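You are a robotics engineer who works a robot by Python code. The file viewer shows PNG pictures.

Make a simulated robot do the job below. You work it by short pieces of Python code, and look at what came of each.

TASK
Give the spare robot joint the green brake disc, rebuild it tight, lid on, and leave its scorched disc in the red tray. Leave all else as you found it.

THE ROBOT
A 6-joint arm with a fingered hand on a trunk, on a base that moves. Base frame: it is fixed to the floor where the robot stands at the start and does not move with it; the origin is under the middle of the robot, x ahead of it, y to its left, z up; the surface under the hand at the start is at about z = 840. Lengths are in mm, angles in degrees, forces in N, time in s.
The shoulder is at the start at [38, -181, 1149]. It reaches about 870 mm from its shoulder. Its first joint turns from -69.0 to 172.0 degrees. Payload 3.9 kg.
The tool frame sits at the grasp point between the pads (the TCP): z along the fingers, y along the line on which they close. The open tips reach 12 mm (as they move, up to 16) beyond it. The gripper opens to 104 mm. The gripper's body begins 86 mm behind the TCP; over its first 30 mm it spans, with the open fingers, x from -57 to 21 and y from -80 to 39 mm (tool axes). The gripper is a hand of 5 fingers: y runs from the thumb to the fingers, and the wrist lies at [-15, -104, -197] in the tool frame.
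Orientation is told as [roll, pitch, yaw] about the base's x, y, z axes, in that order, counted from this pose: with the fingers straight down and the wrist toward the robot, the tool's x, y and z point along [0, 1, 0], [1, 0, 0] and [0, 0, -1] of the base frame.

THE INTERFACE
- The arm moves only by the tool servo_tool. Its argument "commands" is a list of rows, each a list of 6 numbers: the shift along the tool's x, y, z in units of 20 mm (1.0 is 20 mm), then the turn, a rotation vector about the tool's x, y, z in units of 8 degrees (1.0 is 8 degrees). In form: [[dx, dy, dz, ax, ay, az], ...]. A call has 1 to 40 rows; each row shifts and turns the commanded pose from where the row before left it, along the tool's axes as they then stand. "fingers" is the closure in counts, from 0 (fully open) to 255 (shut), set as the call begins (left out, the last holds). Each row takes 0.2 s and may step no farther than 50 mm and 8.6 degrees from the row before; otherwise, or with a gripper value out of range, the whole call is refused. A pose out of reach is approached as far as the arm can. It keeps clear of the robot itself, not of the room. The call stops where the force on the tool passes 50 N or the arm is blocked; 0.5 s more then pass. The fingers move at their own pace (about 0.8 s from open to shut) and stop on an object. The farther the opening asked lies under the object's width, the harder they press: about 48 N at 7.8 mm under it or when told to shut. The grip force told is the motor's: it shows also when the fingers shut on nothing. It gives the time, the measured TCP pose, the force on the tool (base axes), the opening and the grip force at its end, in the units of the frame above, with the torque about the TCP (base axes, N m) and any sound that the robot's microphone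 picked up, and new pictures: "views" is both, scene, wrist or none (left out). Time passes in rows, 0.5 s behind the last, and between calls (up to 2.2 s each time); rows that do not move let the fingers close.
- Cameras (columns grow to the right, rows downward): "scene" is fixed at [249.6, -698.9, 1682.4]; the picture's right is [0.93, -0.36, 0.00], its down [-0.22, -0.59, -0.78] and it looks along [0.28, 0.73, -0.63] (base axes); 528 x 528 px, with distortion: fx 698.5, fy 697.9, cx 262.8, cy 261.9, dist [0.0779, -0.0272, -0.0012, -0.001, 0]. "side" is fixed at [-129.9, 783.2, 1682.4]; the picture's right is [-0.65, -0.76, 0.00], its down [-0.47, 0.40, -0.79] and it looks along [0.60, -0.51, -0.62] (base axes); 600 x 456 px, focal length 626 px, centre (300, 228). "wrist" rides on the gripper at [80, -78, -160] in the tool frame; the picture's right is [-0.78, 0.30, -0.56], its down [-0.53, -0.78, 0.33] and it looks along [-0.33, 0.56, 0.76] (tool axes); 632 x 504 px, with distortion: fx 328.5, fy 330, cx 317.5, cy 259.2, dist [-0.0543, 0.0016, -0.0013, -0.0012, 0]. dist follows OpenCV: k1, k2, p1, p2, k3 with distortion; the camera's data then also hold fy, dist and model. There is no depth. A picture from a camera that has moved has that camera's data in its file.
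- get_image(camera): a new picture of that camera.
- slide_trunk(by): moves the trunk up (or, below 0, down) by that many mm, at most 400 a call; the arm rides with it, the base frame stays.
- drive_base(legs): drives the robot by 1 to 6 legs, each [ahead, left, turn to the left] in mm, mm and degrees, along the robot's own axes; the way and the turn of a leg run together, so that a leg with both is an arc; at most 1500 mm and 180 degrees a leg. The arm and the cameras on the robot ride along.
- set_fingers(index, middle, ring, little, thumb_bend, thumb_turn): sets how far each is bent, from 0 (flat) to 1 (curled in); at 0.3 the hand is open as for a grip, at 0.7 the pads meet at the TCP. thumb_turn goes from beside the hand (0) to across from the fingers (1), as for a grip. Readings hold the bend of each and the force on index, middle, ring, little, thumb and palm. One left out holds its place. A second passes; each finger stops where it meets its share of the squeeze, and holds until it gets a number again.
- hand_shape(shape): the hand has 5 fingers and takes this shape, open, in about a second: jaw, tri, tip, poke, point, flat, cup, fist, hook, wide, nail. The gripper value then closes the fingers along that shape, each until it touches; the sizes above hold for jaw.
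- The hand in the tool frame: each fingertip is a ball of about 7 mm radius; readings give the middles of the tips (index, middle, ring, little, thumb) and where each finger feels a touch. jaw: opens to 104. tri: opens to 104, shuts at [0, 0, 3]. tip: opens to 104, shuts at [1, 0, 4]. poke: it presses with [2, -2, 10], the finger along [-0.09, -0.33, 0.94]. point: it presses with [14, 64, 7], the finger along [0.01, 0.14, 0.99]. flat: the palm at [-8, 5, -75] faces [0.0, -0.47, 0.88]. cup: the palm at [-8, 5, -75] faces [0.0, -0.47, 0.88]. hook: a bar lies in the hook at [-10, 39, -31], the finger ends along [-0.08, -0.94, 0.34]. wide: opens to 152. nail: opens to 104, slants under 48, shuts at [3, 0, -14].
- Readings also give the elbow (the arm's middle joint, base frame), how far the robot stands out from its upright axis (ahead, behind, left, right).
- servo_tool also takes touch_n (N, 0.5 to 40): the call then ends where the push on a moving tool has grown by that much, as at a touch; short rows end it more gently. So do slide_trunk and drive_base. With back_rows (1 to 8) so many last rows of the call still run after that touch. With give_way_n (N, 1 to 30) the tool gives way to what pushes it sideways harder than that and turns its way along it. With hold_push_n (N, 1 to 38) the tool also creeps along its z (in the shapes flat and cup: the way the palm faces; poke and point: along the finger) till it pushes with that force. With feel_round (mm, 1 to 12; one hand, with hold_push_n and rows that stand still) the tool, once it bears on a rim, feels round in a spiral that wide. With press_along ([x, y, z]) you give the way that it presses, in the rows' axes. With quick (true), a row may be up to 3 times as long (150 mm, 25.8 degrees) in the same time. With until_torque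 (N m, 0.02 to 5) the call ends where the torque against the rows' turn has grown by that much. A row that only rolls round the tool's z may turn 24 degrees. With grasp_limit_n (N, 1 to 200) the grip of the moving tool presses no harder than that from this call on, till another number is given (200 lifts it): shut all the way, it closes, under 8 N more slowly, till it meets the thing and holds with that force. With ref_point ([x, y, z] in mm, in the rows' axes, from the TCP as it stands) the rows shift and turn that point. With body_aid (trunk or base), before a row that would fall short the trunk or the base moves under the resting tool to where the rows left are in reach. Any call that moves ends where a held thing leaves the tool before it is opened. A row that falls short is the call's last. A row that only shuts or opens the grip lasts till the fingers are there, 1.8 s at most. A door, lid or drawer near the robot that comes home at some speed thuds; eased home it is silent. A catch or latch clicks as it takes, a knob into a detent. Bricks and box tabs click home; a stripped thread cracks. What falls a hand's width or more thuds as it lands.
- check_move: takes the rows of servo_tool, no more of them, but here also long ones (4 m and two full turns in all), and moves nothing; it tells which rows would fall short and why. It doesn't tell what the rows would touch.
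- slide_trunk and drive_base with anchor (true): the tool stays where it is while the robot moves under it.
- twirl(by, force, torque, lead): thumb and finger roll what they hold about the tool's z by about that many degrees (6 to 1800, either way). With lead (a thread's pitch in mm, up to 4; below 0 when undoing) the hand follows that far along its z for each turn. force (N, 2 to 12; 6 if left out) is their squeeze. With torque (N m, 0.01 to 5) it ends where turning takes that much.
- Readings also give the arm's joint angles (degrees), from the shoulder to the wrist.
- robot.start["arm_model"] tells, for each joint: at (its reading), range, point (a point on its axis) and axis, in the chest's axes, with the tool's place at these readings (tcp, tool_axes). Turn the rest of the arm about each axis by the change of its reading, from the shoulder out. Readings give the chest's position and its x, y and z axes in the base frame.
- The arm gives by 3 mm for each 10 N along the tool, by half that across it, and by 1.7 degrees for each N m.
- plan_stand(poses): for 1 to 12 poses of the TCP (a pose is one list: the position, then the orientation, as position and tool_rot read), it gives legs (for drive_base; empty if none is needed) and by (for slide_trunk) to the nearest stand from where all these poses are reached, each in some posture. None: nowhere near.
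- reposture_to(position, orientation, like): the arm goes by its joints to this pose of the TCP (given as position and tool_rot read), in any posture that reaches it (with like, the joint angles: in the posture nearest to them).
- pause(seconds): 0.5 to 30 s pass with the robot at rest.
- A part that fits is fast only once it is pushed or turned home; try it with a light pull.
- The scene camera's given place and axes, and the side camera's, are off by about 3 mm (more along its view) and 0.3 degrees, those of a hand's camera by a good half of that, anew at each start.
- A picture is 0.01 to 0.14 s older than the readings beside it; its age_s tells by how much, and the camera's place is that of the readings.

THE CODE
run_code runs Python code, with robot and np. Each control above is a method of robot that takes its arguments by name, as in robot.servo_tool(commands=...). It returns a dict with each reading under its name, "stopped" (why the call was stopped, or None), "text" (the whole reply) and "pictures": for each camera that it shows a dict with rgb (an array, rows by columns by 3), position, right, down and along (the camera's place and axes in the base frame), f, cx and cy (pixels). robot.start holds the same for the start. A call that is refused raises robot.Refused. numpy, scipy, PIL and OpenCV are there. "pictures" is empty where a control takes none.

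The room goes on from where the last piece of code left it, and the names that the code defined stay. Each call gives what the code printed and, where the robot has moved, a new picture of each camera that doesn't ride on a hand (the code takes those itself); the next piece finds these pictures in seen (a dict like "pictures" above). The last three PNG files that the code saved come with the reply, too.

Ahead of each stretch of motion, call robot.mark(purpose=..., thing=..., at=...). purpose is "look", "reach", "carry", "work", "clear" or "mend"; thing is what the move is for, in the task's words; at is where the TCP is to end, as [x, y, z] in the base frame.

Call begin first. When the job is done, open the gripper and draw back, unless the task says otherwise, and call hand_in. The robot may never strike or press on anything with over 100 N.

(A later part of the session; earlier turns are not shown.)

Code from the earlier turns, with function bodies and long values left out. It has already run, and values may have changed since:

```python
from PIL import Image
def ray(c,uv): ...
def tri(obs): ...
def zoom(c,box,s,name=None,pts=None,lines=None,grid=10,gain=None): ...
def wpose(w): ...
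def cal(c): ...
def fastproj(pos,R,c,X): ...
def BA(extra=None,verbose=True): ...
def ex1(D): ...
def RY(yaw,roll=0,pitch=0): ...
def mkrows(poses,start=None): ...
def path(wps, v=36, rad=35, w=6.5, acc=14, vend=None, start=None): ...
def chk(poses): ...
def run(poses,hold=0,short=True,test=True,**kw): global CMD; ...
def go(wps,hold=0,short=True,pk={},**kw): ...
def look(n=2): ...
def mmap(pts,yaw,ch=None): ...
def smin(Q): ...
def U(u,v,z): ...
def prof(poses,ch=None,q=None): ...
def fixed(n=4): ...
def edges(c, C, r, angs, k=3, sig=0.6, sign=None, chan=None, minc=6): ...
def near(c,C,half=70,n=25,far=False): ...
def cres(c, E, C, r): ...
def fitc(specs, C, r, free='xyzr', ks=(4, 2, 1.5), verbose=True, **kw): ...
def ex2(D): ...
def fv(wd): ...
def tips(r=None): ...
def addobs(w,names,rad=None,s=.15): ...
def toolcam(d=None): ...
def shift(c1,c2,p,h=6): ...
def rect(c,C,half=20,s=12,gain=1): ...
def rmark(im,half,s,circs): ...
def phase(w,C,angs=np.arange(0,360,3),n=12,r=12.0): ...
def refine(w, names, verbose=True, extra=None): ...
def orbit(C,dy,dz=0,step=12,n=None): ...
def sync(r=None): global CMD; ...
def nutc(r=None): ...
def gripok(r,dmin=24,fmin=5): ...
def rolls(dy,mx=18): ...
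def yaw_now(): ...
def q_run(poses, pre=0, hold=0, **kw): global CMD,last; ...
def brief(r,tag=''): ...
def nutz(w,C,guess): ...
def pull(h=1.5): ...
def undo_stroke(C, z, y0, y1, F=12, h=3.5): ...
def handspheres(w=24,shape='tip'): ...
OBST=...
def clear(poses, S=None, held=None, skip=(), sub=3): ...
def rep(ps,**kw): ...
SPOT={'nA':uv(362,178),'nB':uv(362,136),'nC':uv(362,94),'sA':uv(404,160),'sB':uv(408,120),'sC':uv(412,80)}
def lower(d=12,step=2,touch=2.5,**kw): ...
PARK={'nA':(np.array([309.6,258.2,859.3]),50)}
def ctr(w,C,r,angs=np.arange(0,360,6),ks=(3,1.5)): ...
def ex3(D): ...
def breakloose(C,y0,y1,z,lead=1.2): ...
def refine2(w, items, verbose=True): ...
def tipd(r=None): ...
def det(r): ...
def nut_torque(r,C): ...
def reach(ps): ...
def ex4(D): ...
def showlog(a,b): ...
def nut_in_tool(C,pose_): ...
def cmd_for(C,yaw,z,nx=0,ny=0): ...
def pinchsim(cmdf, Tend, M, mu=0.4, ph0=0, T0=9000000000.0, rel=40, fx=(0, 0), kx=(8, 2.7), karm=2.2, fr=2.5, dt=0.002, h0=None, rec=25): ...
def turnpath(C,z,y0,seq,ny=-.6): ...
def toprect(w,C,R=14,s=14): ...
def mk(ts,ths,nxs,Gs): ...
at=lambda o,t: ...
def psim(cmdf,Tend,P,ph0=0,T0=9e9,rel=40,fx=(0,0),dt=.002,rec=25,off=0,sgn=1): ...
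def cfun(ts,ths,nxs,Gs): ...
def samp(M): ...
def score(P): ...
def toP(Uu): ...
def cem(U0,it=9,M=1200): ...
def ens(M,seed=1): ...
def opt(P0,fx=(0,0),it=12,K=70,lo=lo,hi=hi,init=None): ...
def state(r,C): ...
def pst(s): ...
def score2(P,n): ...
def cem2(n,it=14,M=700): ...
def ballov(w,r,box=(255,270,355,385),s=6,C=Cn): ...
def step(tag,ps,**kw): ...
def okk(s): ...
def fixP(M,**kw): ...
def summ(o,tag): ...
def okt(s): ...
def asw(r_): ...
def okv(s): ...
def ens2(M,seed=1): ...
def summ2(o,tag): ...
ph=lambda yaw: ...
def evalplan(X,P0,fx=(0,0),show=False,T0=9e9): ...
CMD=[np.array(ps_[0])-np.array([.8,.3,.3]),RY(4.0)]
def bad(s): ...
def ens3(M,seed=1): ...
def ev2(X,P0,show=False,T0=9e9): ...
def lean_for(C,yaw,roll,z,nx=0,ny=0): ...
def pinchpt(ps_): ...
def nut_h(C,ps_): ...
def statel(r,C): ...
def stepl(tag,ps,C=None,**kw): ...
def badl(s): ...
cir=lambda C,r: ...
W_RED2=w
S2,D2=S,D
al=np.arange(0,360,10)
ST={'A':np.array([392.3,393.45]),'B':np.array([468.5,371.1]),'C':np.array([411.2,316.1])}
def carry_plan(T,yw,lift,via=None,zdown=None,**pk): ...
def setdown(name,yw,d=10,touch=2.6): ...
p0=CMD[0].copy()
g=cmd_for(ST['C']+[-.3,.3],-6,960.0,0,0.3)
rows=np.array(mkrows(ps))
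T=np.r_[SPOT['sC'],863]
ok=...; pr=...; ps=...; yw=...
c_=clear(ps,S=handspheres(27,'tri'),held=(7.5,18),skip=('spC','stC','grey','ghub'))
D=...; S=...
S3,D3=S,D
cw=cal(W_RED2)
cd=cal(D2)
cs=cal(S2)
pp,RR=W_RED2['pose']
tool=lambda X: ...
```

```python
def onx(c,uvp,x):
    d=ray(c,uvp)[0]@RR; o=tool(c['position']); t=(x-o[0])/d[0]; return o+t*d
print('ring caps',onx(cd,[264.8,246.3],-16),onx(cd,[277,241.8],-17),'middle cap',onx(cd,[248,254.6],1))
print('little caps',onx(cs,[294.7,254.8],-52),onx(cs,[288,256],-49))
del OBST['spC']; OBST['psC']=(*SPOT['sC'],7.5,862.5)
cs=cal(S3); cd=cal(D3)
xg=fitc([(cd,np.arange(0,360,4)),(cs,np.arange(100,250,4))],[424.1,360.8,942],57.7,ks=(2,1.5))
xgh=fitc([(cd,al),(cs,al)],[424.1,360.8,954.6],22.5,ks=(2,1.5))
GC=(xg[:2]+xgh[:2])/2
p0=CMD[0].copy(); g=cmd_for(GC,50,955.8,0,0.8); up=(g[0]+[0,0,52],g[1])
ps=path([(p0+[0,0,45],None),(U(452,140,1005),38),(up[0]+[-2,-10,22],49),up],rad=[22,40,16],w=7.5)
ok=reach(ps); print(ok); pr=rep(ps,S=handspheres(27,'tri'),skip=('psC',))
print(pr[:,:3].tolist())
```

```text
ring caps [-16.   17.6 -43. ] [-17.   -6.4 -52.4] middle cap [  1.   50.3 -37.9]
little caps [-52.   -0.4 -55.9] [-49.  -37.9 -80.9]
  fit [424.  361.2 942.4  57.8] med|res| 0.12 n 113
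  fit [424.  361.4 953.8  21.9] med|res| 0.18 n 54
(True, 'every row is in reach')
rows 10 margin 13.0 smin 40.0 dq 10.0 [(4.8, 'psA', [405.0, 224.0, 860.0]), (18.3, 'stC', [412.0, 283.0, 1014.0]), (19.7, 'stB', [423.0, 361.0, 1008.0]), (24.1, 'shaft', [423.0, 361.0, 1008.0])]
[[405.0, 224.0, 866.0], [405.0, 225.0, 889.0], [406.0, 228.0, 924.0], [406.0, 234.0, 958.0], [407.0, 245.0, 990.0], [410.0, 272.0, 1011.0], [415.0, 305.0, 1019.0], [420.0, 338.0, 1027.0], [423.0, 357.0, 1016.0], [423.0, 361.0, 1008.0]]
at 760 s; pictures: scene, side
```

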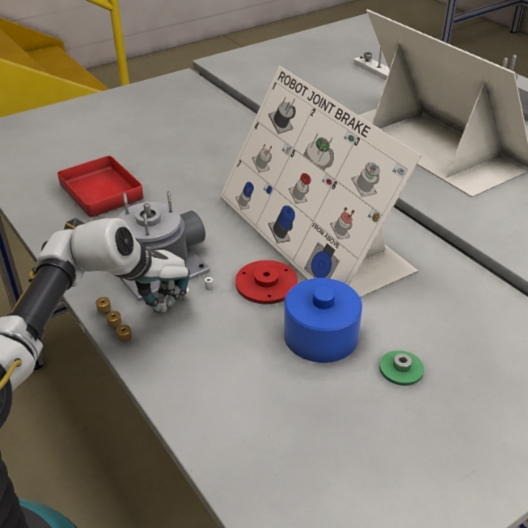

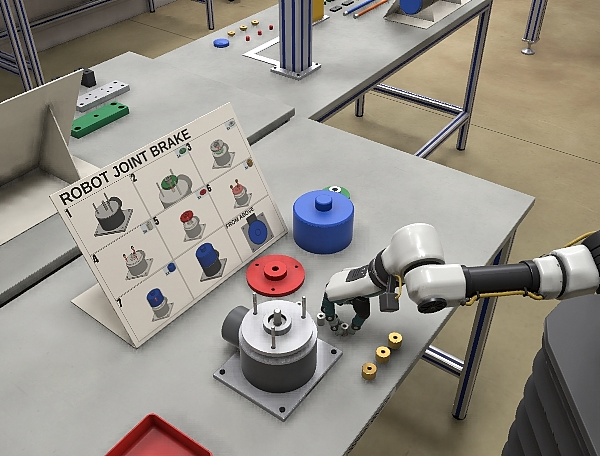

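```python
robot.mark(purpose='reach',thing='grey plate',at=[float(x) for x in g[0]])
r=q_run(ps,pre=1,fingers=fv(25)); brief(r,'over')
ps=path([g],v=18,acc=7,vend=3)
r=q_run(ps,hold=1,fingers=fv(58)); brief(r,'down')
if not r['stopped'] and np.linalg.norm(r['ft_force'])<4:
    r=q_run([],hold=3,fingers=255,grasp_limit_n=20); brief(r,'grip'); det(r); print(r['fingertips'],r['finger forces'])
w=look(2); refine(w,['s-+','s--','tA','tC']); Image.fromarray(w['rgb']).save('w.png'); W_GR0=w
```

```text
over t763.6 p[424.0, 362.4, 1008.0] yaw50.1 F[-0.5, 0.8, -0.3] Mz-0.01 ff0.0,0.0 i[ 8.9 18.7  3.8] th[  0.3 -20.7   2.6] 
down t765.2 p[421.8, 361.7, 954.8] yaw50.1 F[-0.7, -0.3, -0.2] Mz0.01 ff0.0,0.0 i[ 8.1 35.2  4. ] th[ -0.3 -36.4   2.8] 
grip t767.0 p[422.2, 361.5, 954.8] yaw50.1 F[0.25, 0.23, 0.13] Mz0.0 ff6.3,13.7 i[ 9.8 25.   3.2] th[ -0.3 -27.5   3. ] 
   d 52.5 w 37.6 g 13.8 [[6.3, 20.3, 4.5], [-6.9, 20.5, 4.4], None, None, [0.4, -23.2, 3.4]] F [0.0, -1.0, -0.9] M [0.04, 0.01, 0.0] None
[[9.8, 25.0, 3.2], [-9.6, 26.1, 3.4], [-25.1, -7.2, -61.8], [-36.4, -7.8, -67.3], [-0.3, -27.5, 3.0]] [6.3, 7.1, 0.0, 0.0, 13.7, 0.1]
  refine n 2 d [ 0.3  0.3  0.2  0.  -0.   0. ] res 0.4245747579700776 pose [423.2 361.2 954.7] [-0.1  0.1 50.1]
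at 767 s; pictures: scene, side, w.png
```

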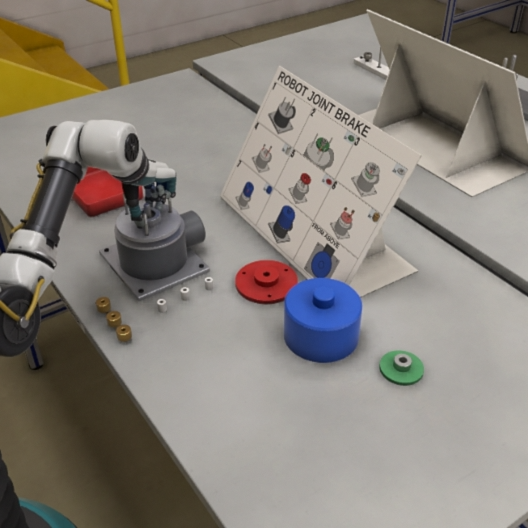

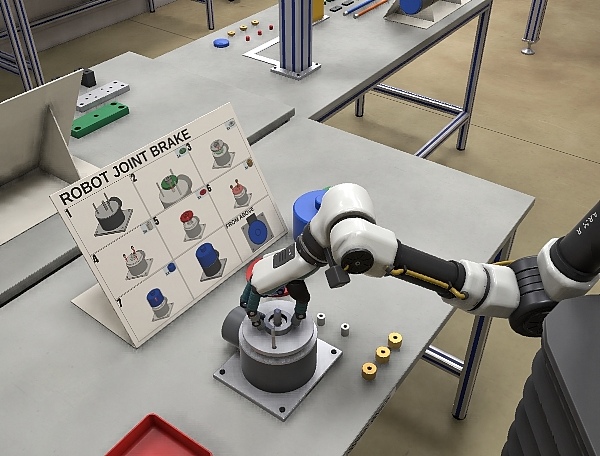

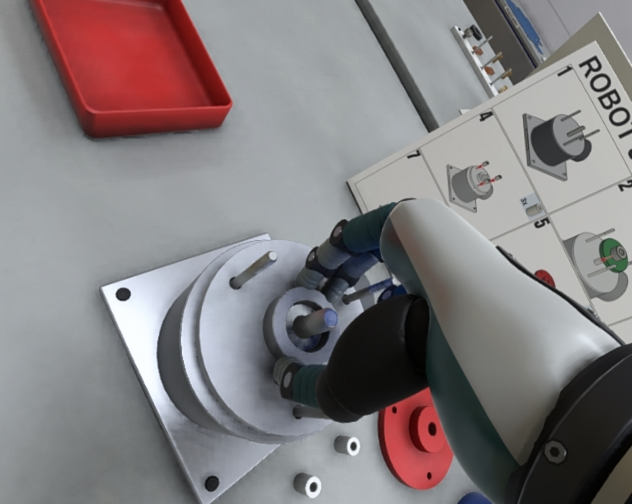

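```python
GREY_ON=(CMD[0].copy(),50)
p0=CMD[0].copy()
ps1=[(p0+[0,-min(d,8)/8*.9,d],CMD[1]) for d in (3,8,15,24,35,47,59,70,76)]
robot.mark(purpose='carry',thing='grey plate: lift it off and set it aside',at=[float(x) for x in U(510,42,861)])
r=q_run(ps1,pre=1,hold=2,fingers=255,grasp_limit_n=22); brief(r,'lift'); det(r)
w=look(2); refine(w,['s-+','s--']); Image.fromarray(w['rgb']).save('w.png'); W_GR1=w
S,D=fixed(3); zoom(D,(215,250,345,380),8,'d.png',grid=20); zoom(S,(95,160,205,270),9,'s.png',grid=20)
```

```text
lift t769.7 p[423.3, 360.0, 1029.3] yaw50.1 F[-0.18, -0.22, -2.17] Mz-0.02 ff9.8,20.8 i[ 8.7 23.6  3.9] th[ -0.3 -27.5   3. ] 
   d 51.1 w 34.4 g 22.3 [[7.9, 19.5, 4.5], [-6.1, 20.4, 4.1], None, None, [-0.8, -23.0, 3.1]] F [-0.1, 0.5, -2.4] M [-0.04, 0.03, -0.02] None
  refine n 2 d [-0.3  0.1  0.3 -0.   0.   0. ] res 0.6464916088513206 pose [ 423.5  359.6 1029.8] [-0.   0.1 50.1]
at 770 s; pictures: scene, side, w.png, d.png, s.png
```

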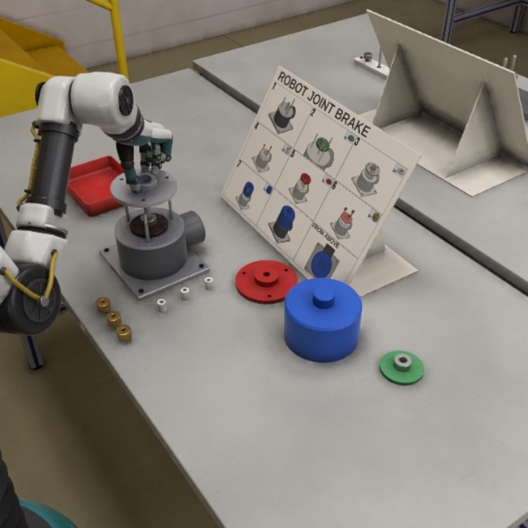

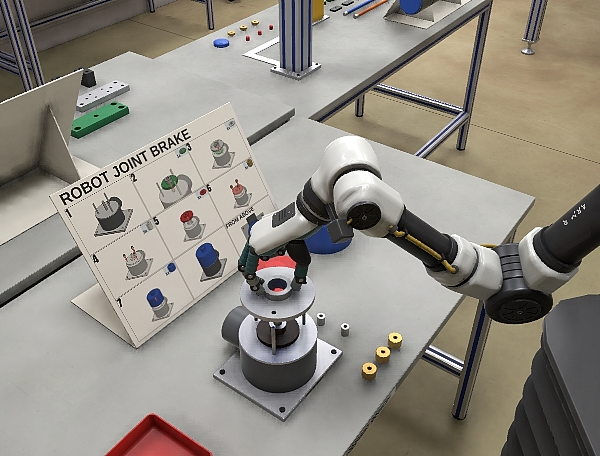

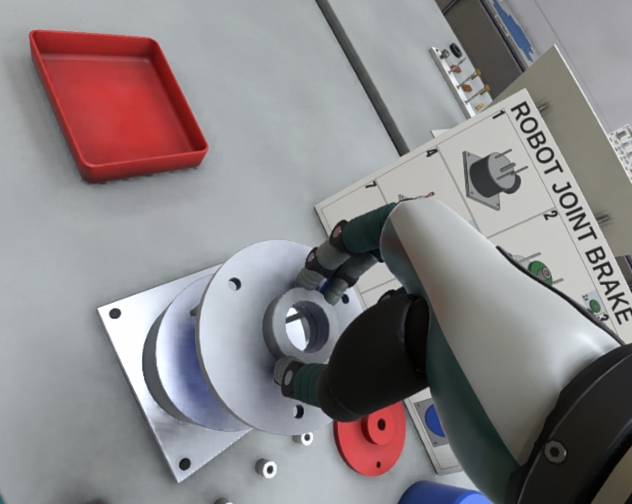

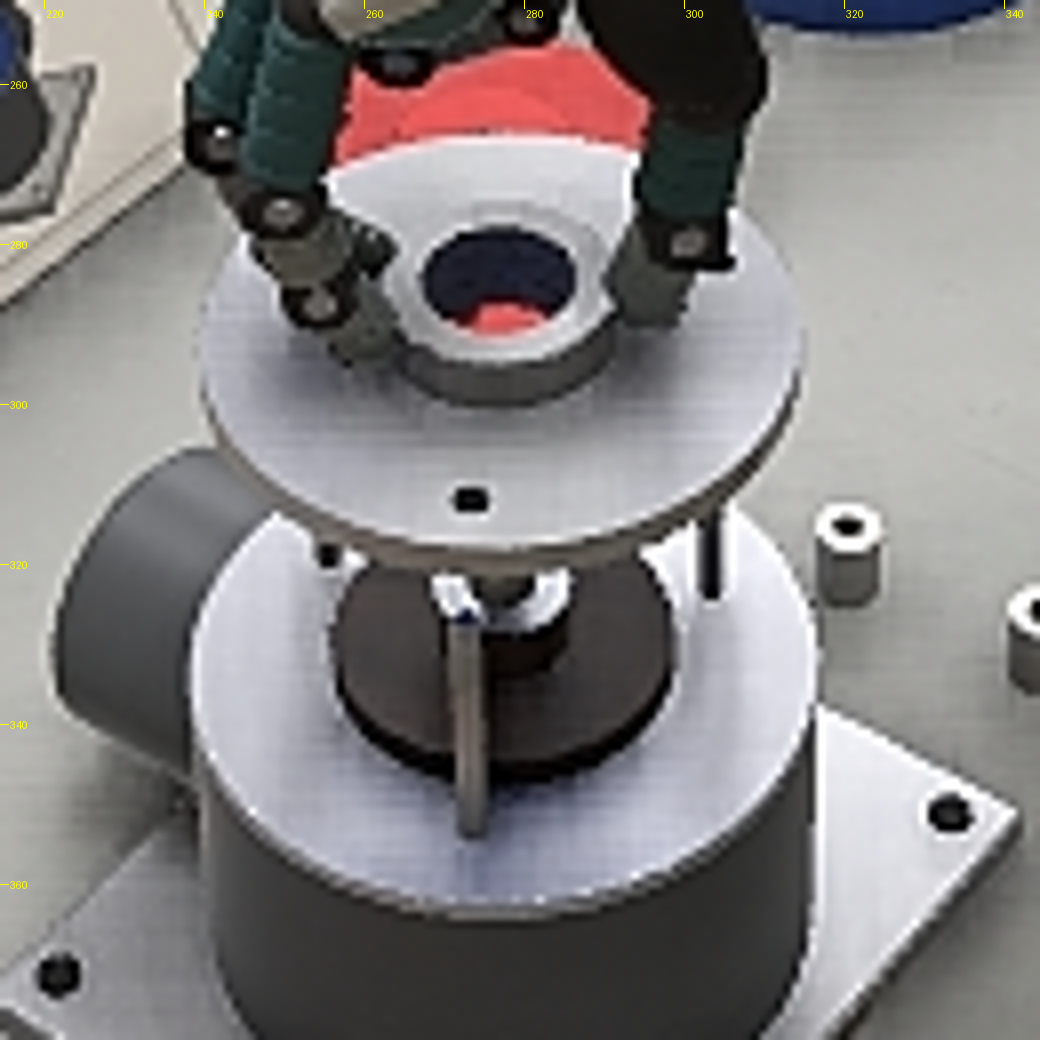

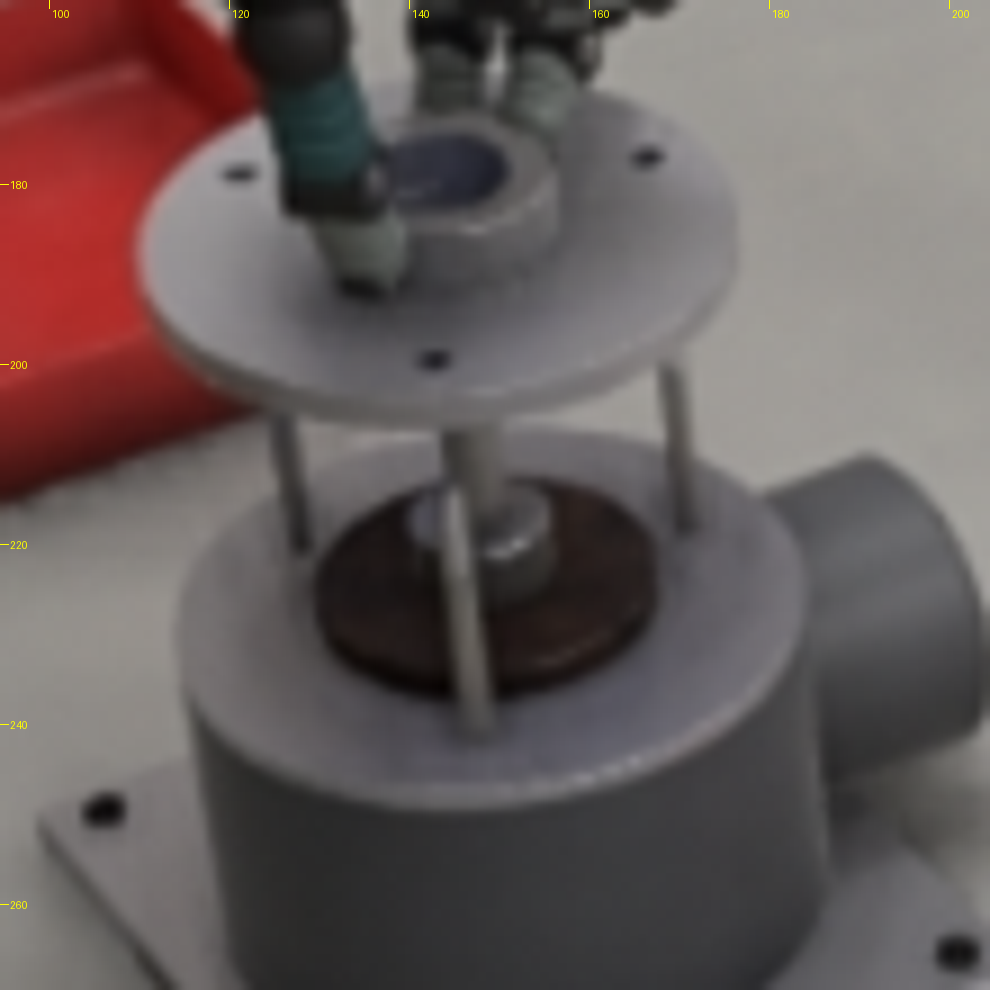

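```python
for k in ('grey','ghub'): del OBST[k]
OBST['housing']=(424.1,360.2,64,927); OBST['disc']=(424.1,360.2,35,935); OBST['dhub']=(424.1,360.2,13.5,948)
T=U(508,38,866)
ps=path([(U(560,120,1025),None),(U(516,44,915),None),(np.r_[T[:2],890],None),(T,None)],rad=[45,28,12],v=32,acc=11,vend=5)
ok=reach(ps+[(T-[0,0,9],CMD[1])]); print(ok); pr=rep(ps,S=handspheres(45,'tri'),held=(58,20)); c_=clear(ps,S=handspheres(45,'tri'),held=(58,20))
if ok[0] and c_[0][0]>10 and pr[:,4].min()>25:
    r=q_run(ps,hold=1); brief(r,'over')
    if not r['stopped'] and tipd(r)>47: r=setdown('grey',50,touch=3.0)
    w=look(2); Image.fromarray(w['rgb']).save('w.png'); W_GR2=w
    S,D=fixed(4); S4,D4=S,D
```

```text
(True, 'every row is in reach')
rows 14 margin 21.0 smin 23.0 dq 10.0 [(18.9, 'stC', [484.0, 287.0, 1027.0]), (19.3, 'stB', [477.0, 295.0, 1028.0]), (20.4, 'red', [485.0, 158.0, 888.0]), (20.8, 'psA', [487.0, 160.0, 899.0])]
at 770 s; pictures: scene, side
```

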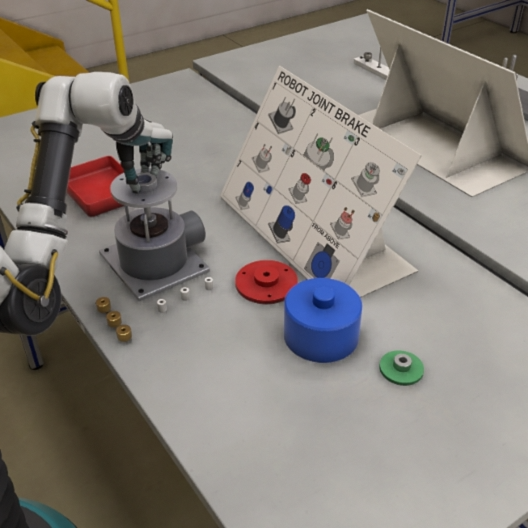

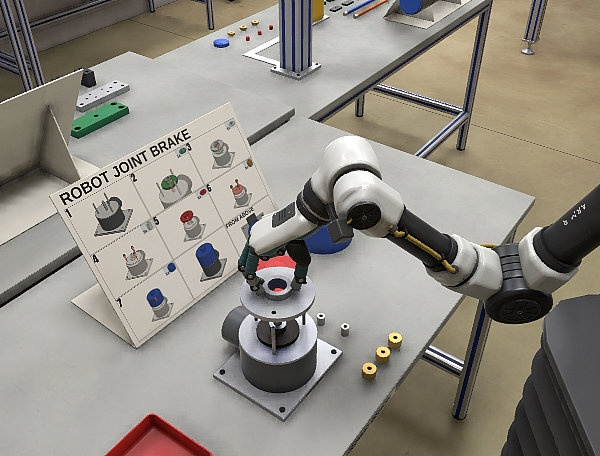

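```python
T=U(512,38,866)
ps=path([(U(578,125,1022),None),(U(524,46,912),None),(np.r_[T[:2],888],None),(T,None)],rad=[45,26,12],v=32,acc=11,vend=5)
ok=reach(ps+[(T-[0,0,9],CMD[1])]); print(ok); pr=rep(ps,S=handspheres(45,'tri'),held=(58,20)); c_=clear(ps,S=handspheres(45,'tri'),held=(58,20))
if ok[0] and c_[0][0]>10 and pr[:,4].min()>25:
    r=q_run(ps,hold=1); brief(r,'over')
    if not r['stopped'] and tipd(r)>47: r=setdown('grey',50,touch=3.0)
    w=look(2); Image.fromarray(w['rgb']).save('w.png'); W_GR2=w
    S,D=fixed(4); S4,D4=S,D
```

```text
(True, 'every row is in reach')
rows 14 margin 21.0 smin 38.0 dq 9.0 [(16.8, 'red', [490.0, 160.0, 888.0]), (17.6, 'stB', [486.0, 301.0, 1026.0]), (18.1, 'stC', [486.0, 301.0, 1026.0]), (20.8, 'psA', [493.0, 163.0, 899.0])]
over t772.8 p[488.8, 157.9, 864.9] yaw50.1 F[-0.4, 0.2, -1.7] Mz-0.01 ff11.4,21.5 i[ 7.9 24.8  4.1] th[  1.4 -27.6   2.4] 
  STOP stopped in row 4: the force on the tool changed by as much as was asked; the commanded pose now lies on the row's line, as far along as the tool got
touch t774.1 p[488.1, 159.0, 861.4] yaw50.1 F[0.7, 0.0, -0.7] Mz-0.02 ff11.1,21.9 i[ 7.9 24.8  4.1] th[  1.4 -27.6   2.4]
at 774 s; pictures: scene, side, w.png
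```

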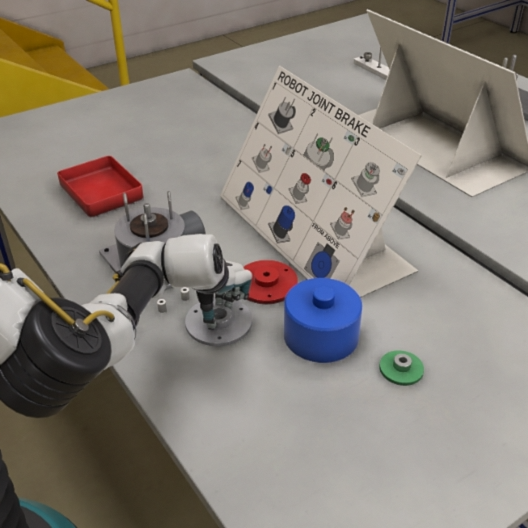

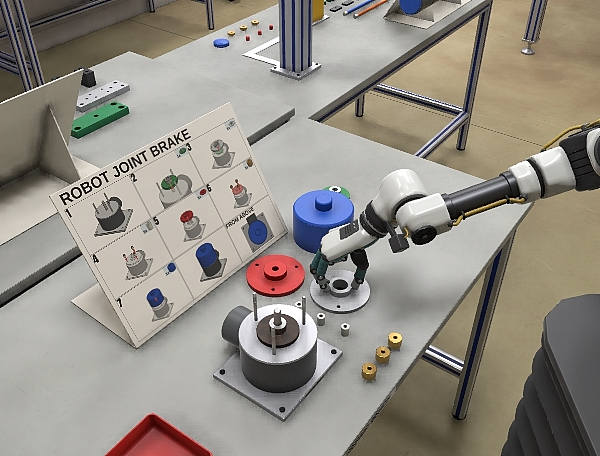

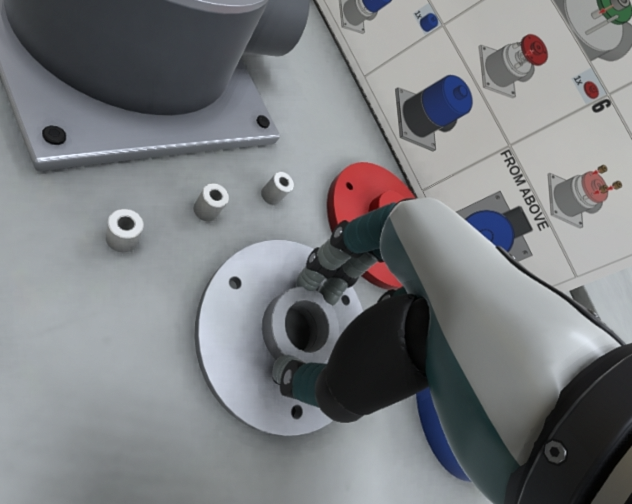

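```python
cs=cal(S4); cd=cal(D4); refine(W_GR2,['s--','s+-']); cw=cal(W_GR2)
xd=fitc([(cd,al),(cs,np.arange(0,360,10))],[424.1,360.5,935],34.5,ks=(3,2,1.5))
xdh=fitc([(cd,al),(cs,al)],[424.1,360.5,948],13.5,ks=(2,1.5))
xho=fitc([(cd,np.arange(0,360,4))],[424.1,360.2,926],64,free='xyz',ks=(2,1.5))
for k in ('sA','sB','sC'):
    x=fitc([(cw,al)],[*SPOT[k],861.5],7.4,free='xyr',ks=(3,1.5)); x2=fitc([(cw,al)],[*x[:2],861.5],4,free='xyr',ks=(1.5,1)); SPOT[k+'m']=(x[:2]+x2[:2])/2; print(k,SPOT[k],SPOT[k+'m'],PARK[k])
xgp=fitc([(cw,np.arange(70,250,4)),(cd,np.arange(60,300,4))],[488.5,159.5,848.6],57.7,ks=(2,1.5))
xgr=fitc([(cs,al)],[729.6,-51.7,849.6],34.5,free='xyr',ks=(2,1.5)); xgrh=fitc([(cs,al)],[729.6,-51.7,863.5],13.5,free='xyr',ks=(2,1.5))
L=[cir(xd[:3],xd[3]),cir(xdh[:3],xdh[3])]
zoom(cd,(235,285,325,370),12,'d.png',grid=10,lines=L); zoom(cs,(115,185,185,245),14,'s.png',grid=10,lines=L)
zoom(cs,(370,340,435,392),16,'g.png',grid=10,lines=[cir(xgr[:3],xgr[3]),cir(xgrh[:3],xgrh[3])])
```

```text
refine n 2 d [-0.2  0.5  0.4  0.  -0.   0. ] res 0.3034718531907288 pose [488.7 158.9 862.3] [ 0.   0.1 50.1]
  fit [423.7 360.8 932.   36.1] med|res| 0.45 n 58
  fit [424.3 359.9 947.7  13.8] med|res| 0.12 n 63
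  fit [426.  359.  923.4  64. ] med|res| 0.12 n 89
  fit [452.  239.8 861.5   7.3] med|res| 0.14 n 36
  fit [451.9 239.9 861.5   3.5] med|res| 0.11 n 36
sA [451.3 238.7] [452.  239.9] (array([451.3, 238.7, 859.5]), 54)
  fit [500.2 251.1 861.5   7.3] med|res| 0.13 n 36
  fit [500.1 251.3 861.5   3.4] med|res| 0.06 n 36
sB [499.9 250.5] [500.2 251.2] (array([499.9, 250.5, 860.3]), 60)
  fit [405.1 223.9 861.5   7.3] med|res| 0.1 n 36
  fit [405.1 223.9 861.5   3.5] med|res| 0.08 n 36
sC [405.4 224.4] [405.1 223.9] (array([405.4, 224.4, 857. ]), 30)
  fit [488.7 158.  849.2  57.7] med|res| 0.09 n 102
  fit [729.8 -51.5 849.6  34.9] med|res| 0.07 n 33
  fit [730.  -51.5 863.5  13.7] med|res| 0.17 n 36
at 774 s; pictures: d.png, s.png, g.png
```

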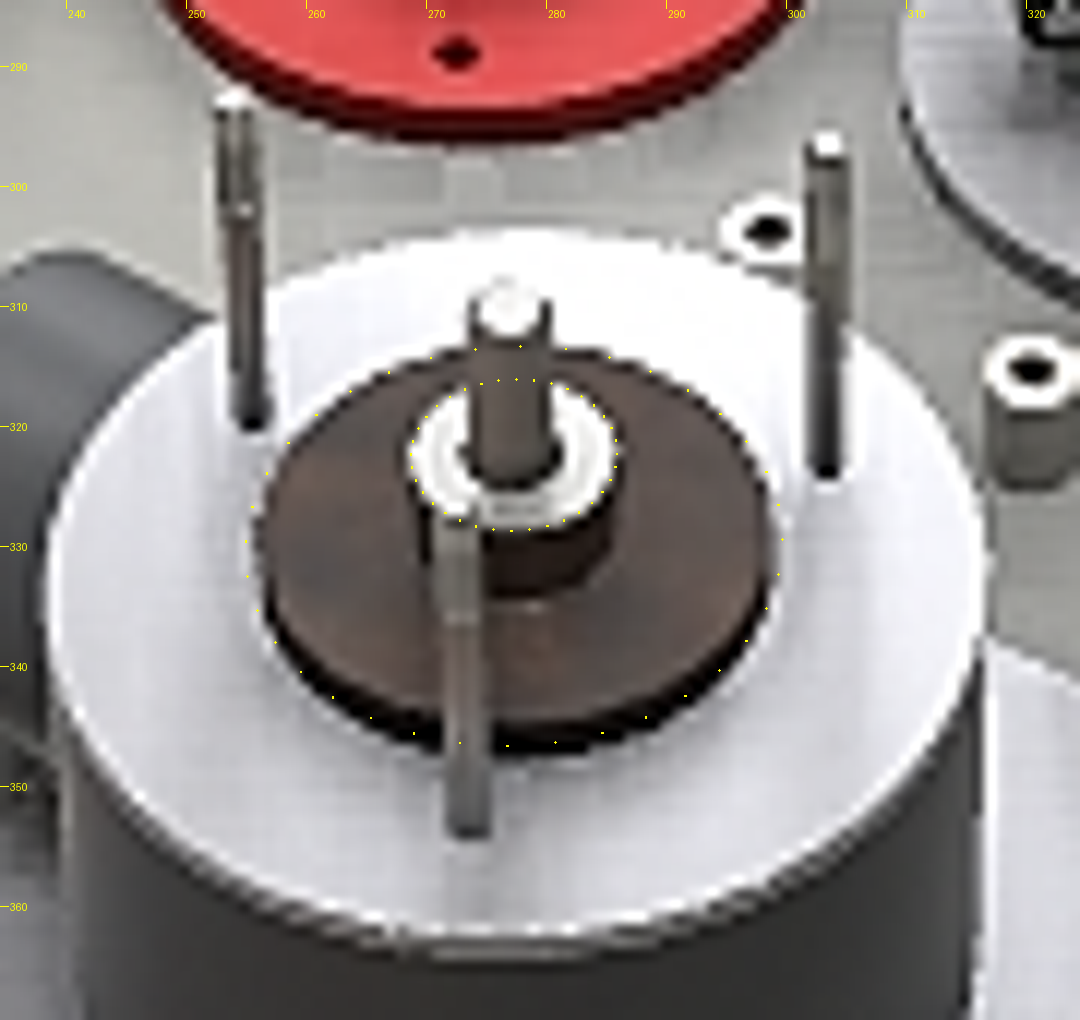

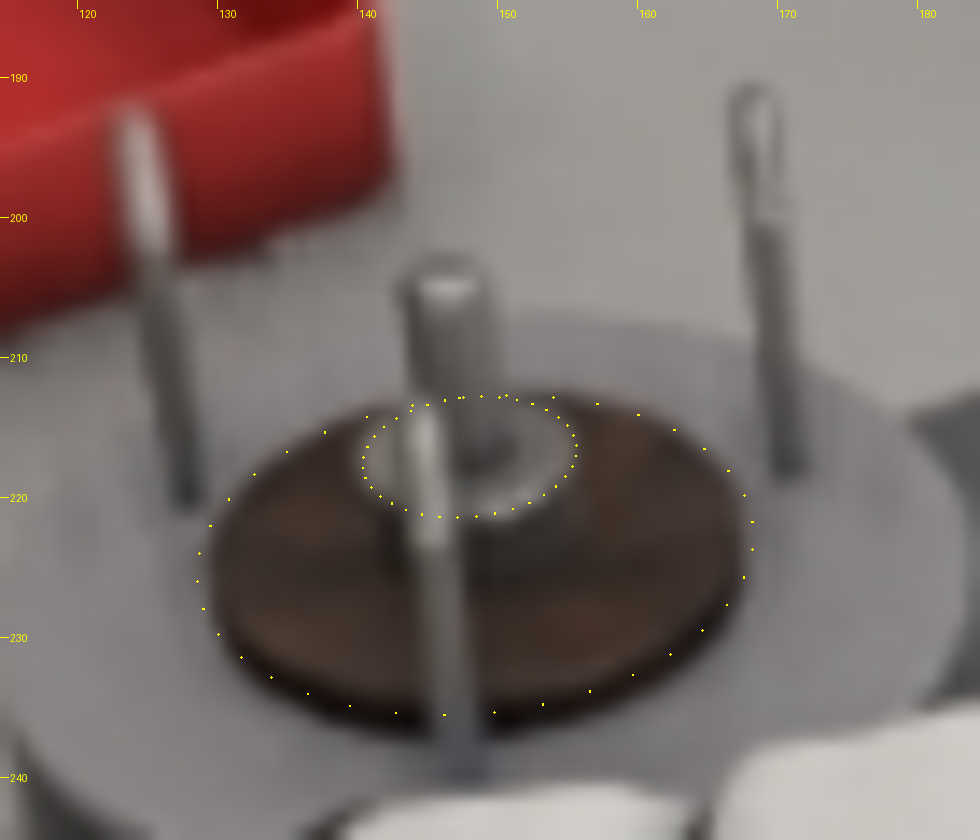

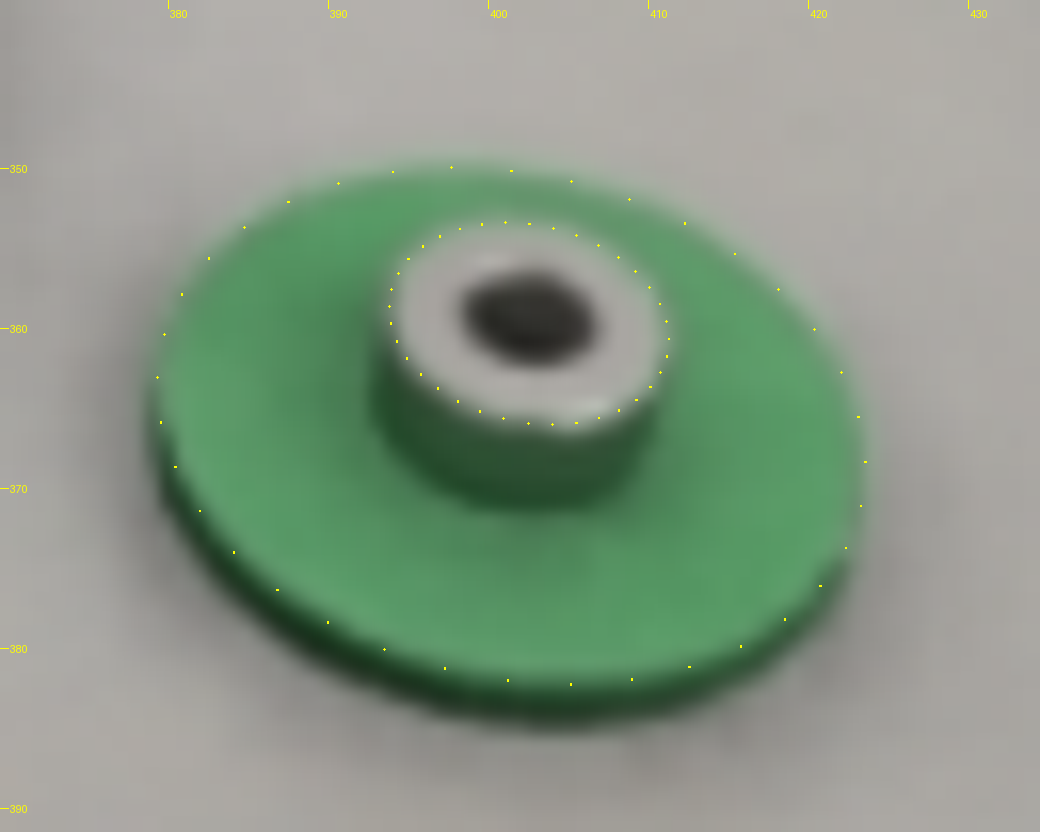

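```python
GREY_XY=np.array([488.7,158.2]); OBST['grey']=(*GREY_XY,58,849.5); OBST['ghub']=(*GREY_XY,22.5,862)
for k in 'ABC': OBST['ps'+k]=(*SPOT['s'+k+'m'],7.5,862)
p0=CMD[0].copy(); g=cmd_for([424.2,360.1],45,949.6,0,0.5); up=(g[0]+[0,0,58],g[1])
ps=path([(p0+[0,0,42],None),(U(565,120,1015),48),(up[0]+[6,-10,22],45),up],rad=[22,45,16])
ok=reach(ps); print(ok); pr=rep(ps,S=handspheres(58,'tri'),skip=('grey','ghub'))
if ok[0] and pr[:,4].min()>25:
    robot.mark(purpose='reach',thing='scorched brake disc',at=[float(x) for x in g[0]])
    r=q_run(ps,pre=1,fingers=fv(56)); brief(r,'over')
    w=look(2); refine(w,['s-+','s--','tA','tB','tC']); W_OV=w
    ps=path([(g[0]+[0,0,7],g[1])],v=18,acc=7,vend=6)
    r=q_run(ps,fingers=fv(40)); brief(r,'down')
    r=q_run([(g[0]+[0,0,3.5],g[1]),g],hold=1,touch_n=3.5); brief(r,'down'); print(r['finger forces'],r['fingertips'])
    w=look(2); refine(w,['s-+','s--','tA','tC']); Image.fromarray(w['rgb']).save('w.png')
    S,D=fixed(3); zoom(D,(225,260,335,360),11,'d.png',grid=20); zoom(S,(105,160,205,250),11,'s.png',grid=20)
```

```text
(True, 'every row is in reach')
rows 12 margin 22.0 smin 35.0 dq 10.0 [(11.9, 'stB', [424.0, 360.0, 1008.0]), (17.6, 'stC', [424.0, 360.0, 1008.0]), (30.6, 'red', [488.0, 158.0, 864.0]), (33.4, 'shaft', [424.0, 360.0, 1008.0])]
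over t777.8 p[423.1, 359.3, 1008.7] yaw45.4 F[0.3, -0.2, 0.2] Mz0.01 ff0.0,0.1 i[ 9.  34.8  4.4] th[  0.5 -35.2   3.2] 
  refine n 2 d [-0.2  0.4 -0.3  0.   0.  -0. ] res 0.3895168462609888 pose [ 423.   359.1 1008.5] [ 0.1  0.1 45.4]
down t779.2 p[423.7, 360.2, 957.3] yaw44.9 F[0.1, -0.7, -0.6] Mz0.02 ff0.0,0.1 i[ 8.8 26.6  4.8] th[  0.8 -28.4   3.4] 
down t780.0 p[424.8, 360.1, 948.9] yaw44.9 F[0.0, -0.1, -0.7] Mz-0.01 ff0.0,0.0 i[ 8.8 26.6  4.8] th[  0.8 -28.4   3.4] 
[0.0, 0.1, 0.2, 0.0, 0.0, 0.0] [[8.8, 26.6, 4.8], [-8.3, 26.7, 3.7], [-24.7, -6.6, -54.9], [-37.0, -7.6, -61.6], [0.8, -28.4, 3.4]]
  refine n 2 d [-0.5 -0.3  1.5 -0.   0.  -0. ] res 0.8648152241178764 pose [423.9 360.7 950.3] [ 0.2  0.3 45. ]
at 780 s; pictures: scene, side, w.png, d.png, s.png
```

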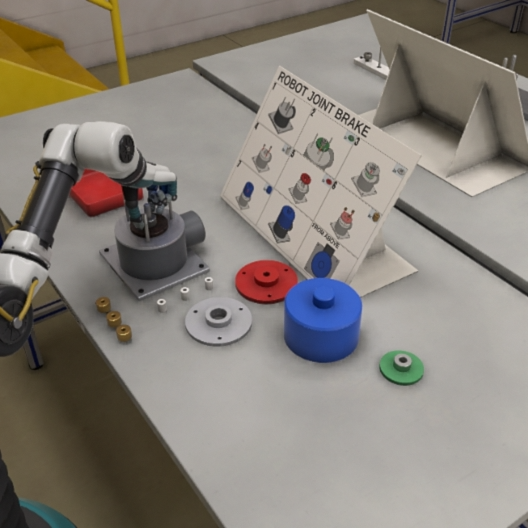

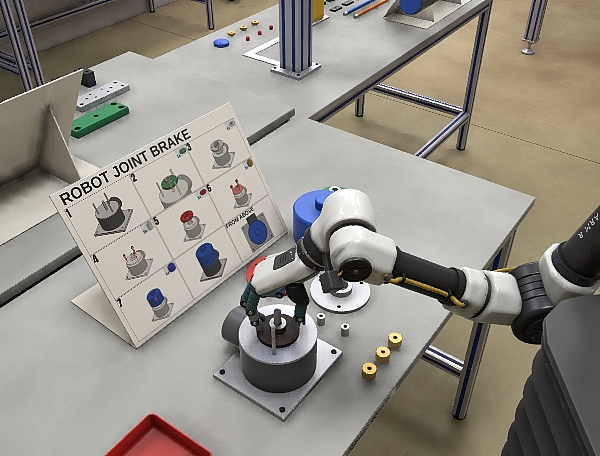

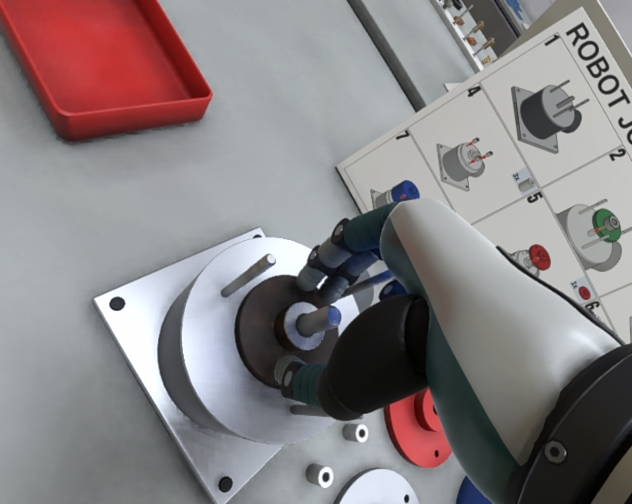

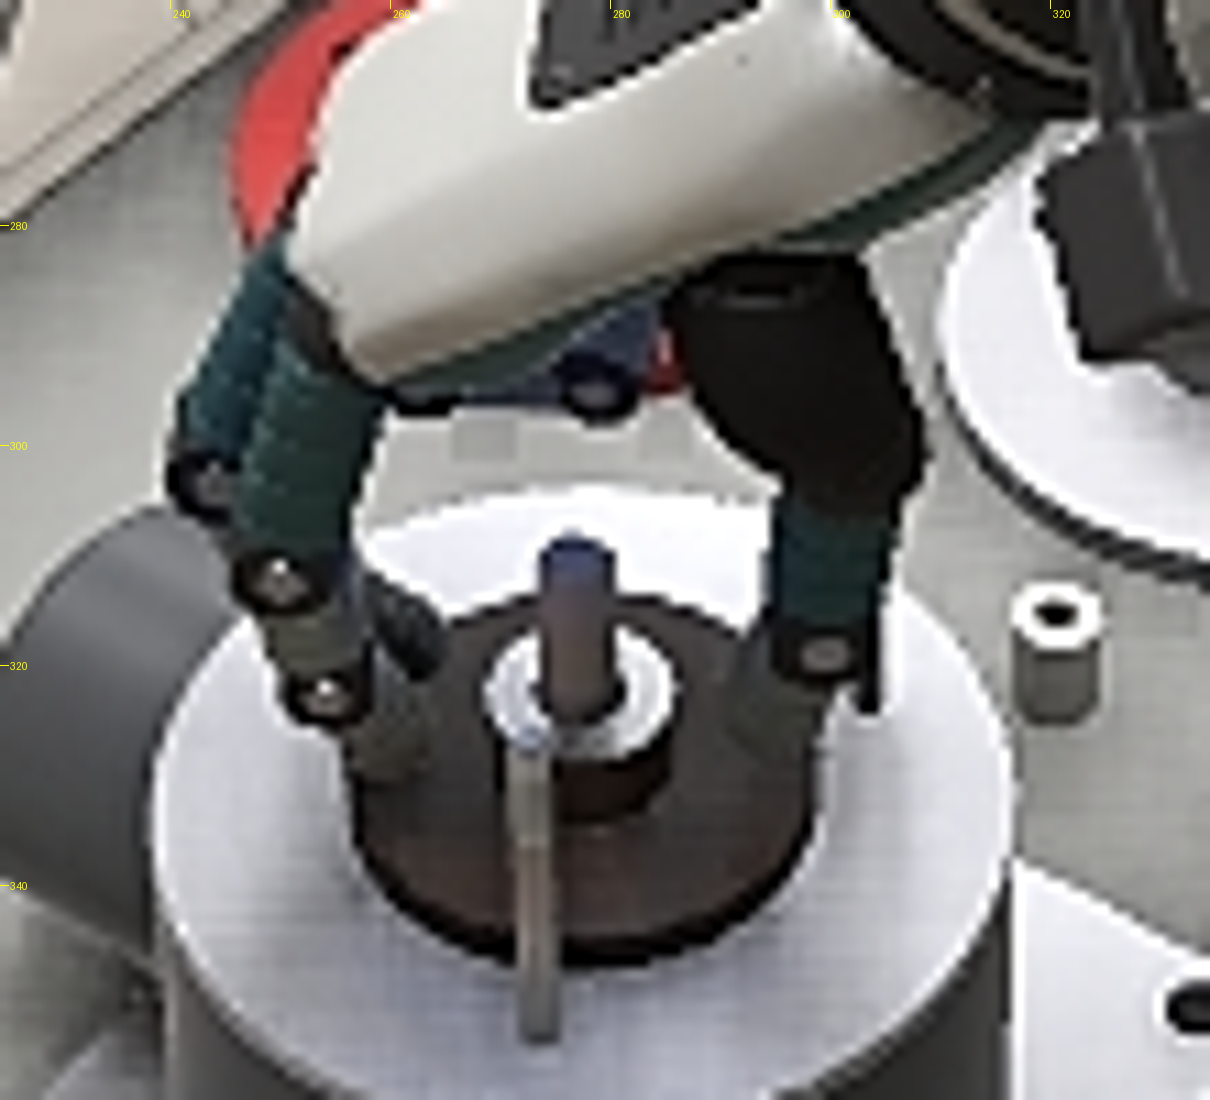

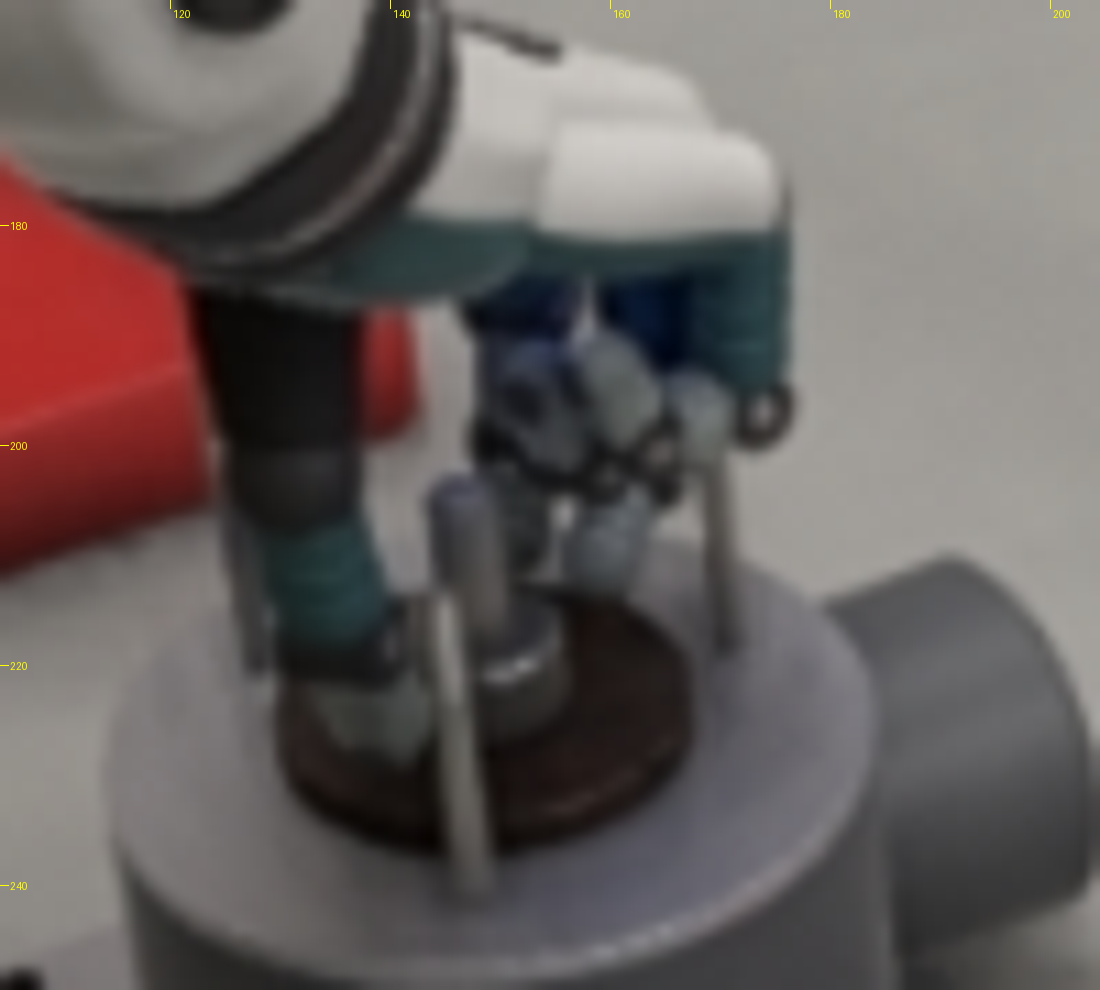

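```python
r=q_run([],hold=2,fingers=255,grasp_limit_n=16); brief(r,'grip'); det(r); print(r['fingertips'],r['finger forces'])
w=look(2); W_SC0=w; DISC_ON=(CMD[0].copy(),45)
for T,yw in [(np.array([380,645,875.]),80),(np.array([378,635,875.]),80),(np.array([376,625,875.]),80)]:
    ps=carry_plan(T,yw,66,[(np.r_[T[0]+8,T[1]-70,1020],70)],v=38)
    ok=reach(ps+[(T-[0,0,14],RY(yw))]); print(T,ok); pr=rep(ps,S=handspheres(27,'tri'),held=(35,23),skip=('disc','dhub','shaft','housing','stA','stB','stC'))
    if ok[0] and pr[:,4].min()>25: break
print(pr[:,:3].tolist())
zoom(w,(220,250,380,410),6,'w.png',grid=20)
```

```text
grip t781.8 p[424.6, 359.7, 948.6] yaw44.9 F[-0.46, 0.05, 0.15] Mz0.0 ff6.3,15.7 i[10.2 16.   4.1] th[  0.8 -16.6   3.4] 
   d 32.6 w 19.3 g 15.8 [[7.1, 12.0, 3.7], [-7.1, 13.5, 3.4], None, None, [0.0, -12.9, 2.9]] F [-0.1, -0.5, -0.7] M [0.01, -0.04, 0.0] None
[[10.2, 16.0, 4.1], [-9.0, 16.5, 3.2], [-25.7, -6.7, -62.6], [-35.9, -6.5, -67.8], [0.8, -16.6, 3.4]] [6.3, 8.3, 0.1, 0.0, 15.7, 0.0]
[380. 645. 875.] (True, 'every row is in reach')
rows 21 margin 12.0 smin 27.0 dq 11.0 [(2.3, 'boss', [424.0, 360.0, 950.0]), (80.6, 'psA', [424.0, 360.0, 950.0]), (90.2, 'psB', [424.0, 360.0, 975.0]), (94.6, 'psC', [424.0, 360.0, 950.0])]
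[[424.0, 360.0, 952.0], [424.0, 360.0, 958.0], [424.0, 360.0, 967.0], [424.0, 360.0, 979.0], [424.0, 360.0, 992.0], [424.0, 360.0, 1004.0], [424.0, 360.0, 1016.0], [424.0, 362.0, 1025.0], [420.0, 382.0, 1029.0], [414.0, 418.0, 1027.0], [408.0, 453.0, 1025.0], [402.0, 488.0, 1024.0], [397.0, 524.0, 1022.0], [391.0, 559.0, 1016.0], [387.0, 588.0, 997.0], [384.0, 610.0, 968.0], [382.0, 629.0, 938.0], [380.0, 642.0, 913.0], [380.0, 645.0, 892.0], [380.0, 645.0, 880.0], [380.0, 645.0, 875.0]]
at 782 s; pictures: scene, side, w.png
```

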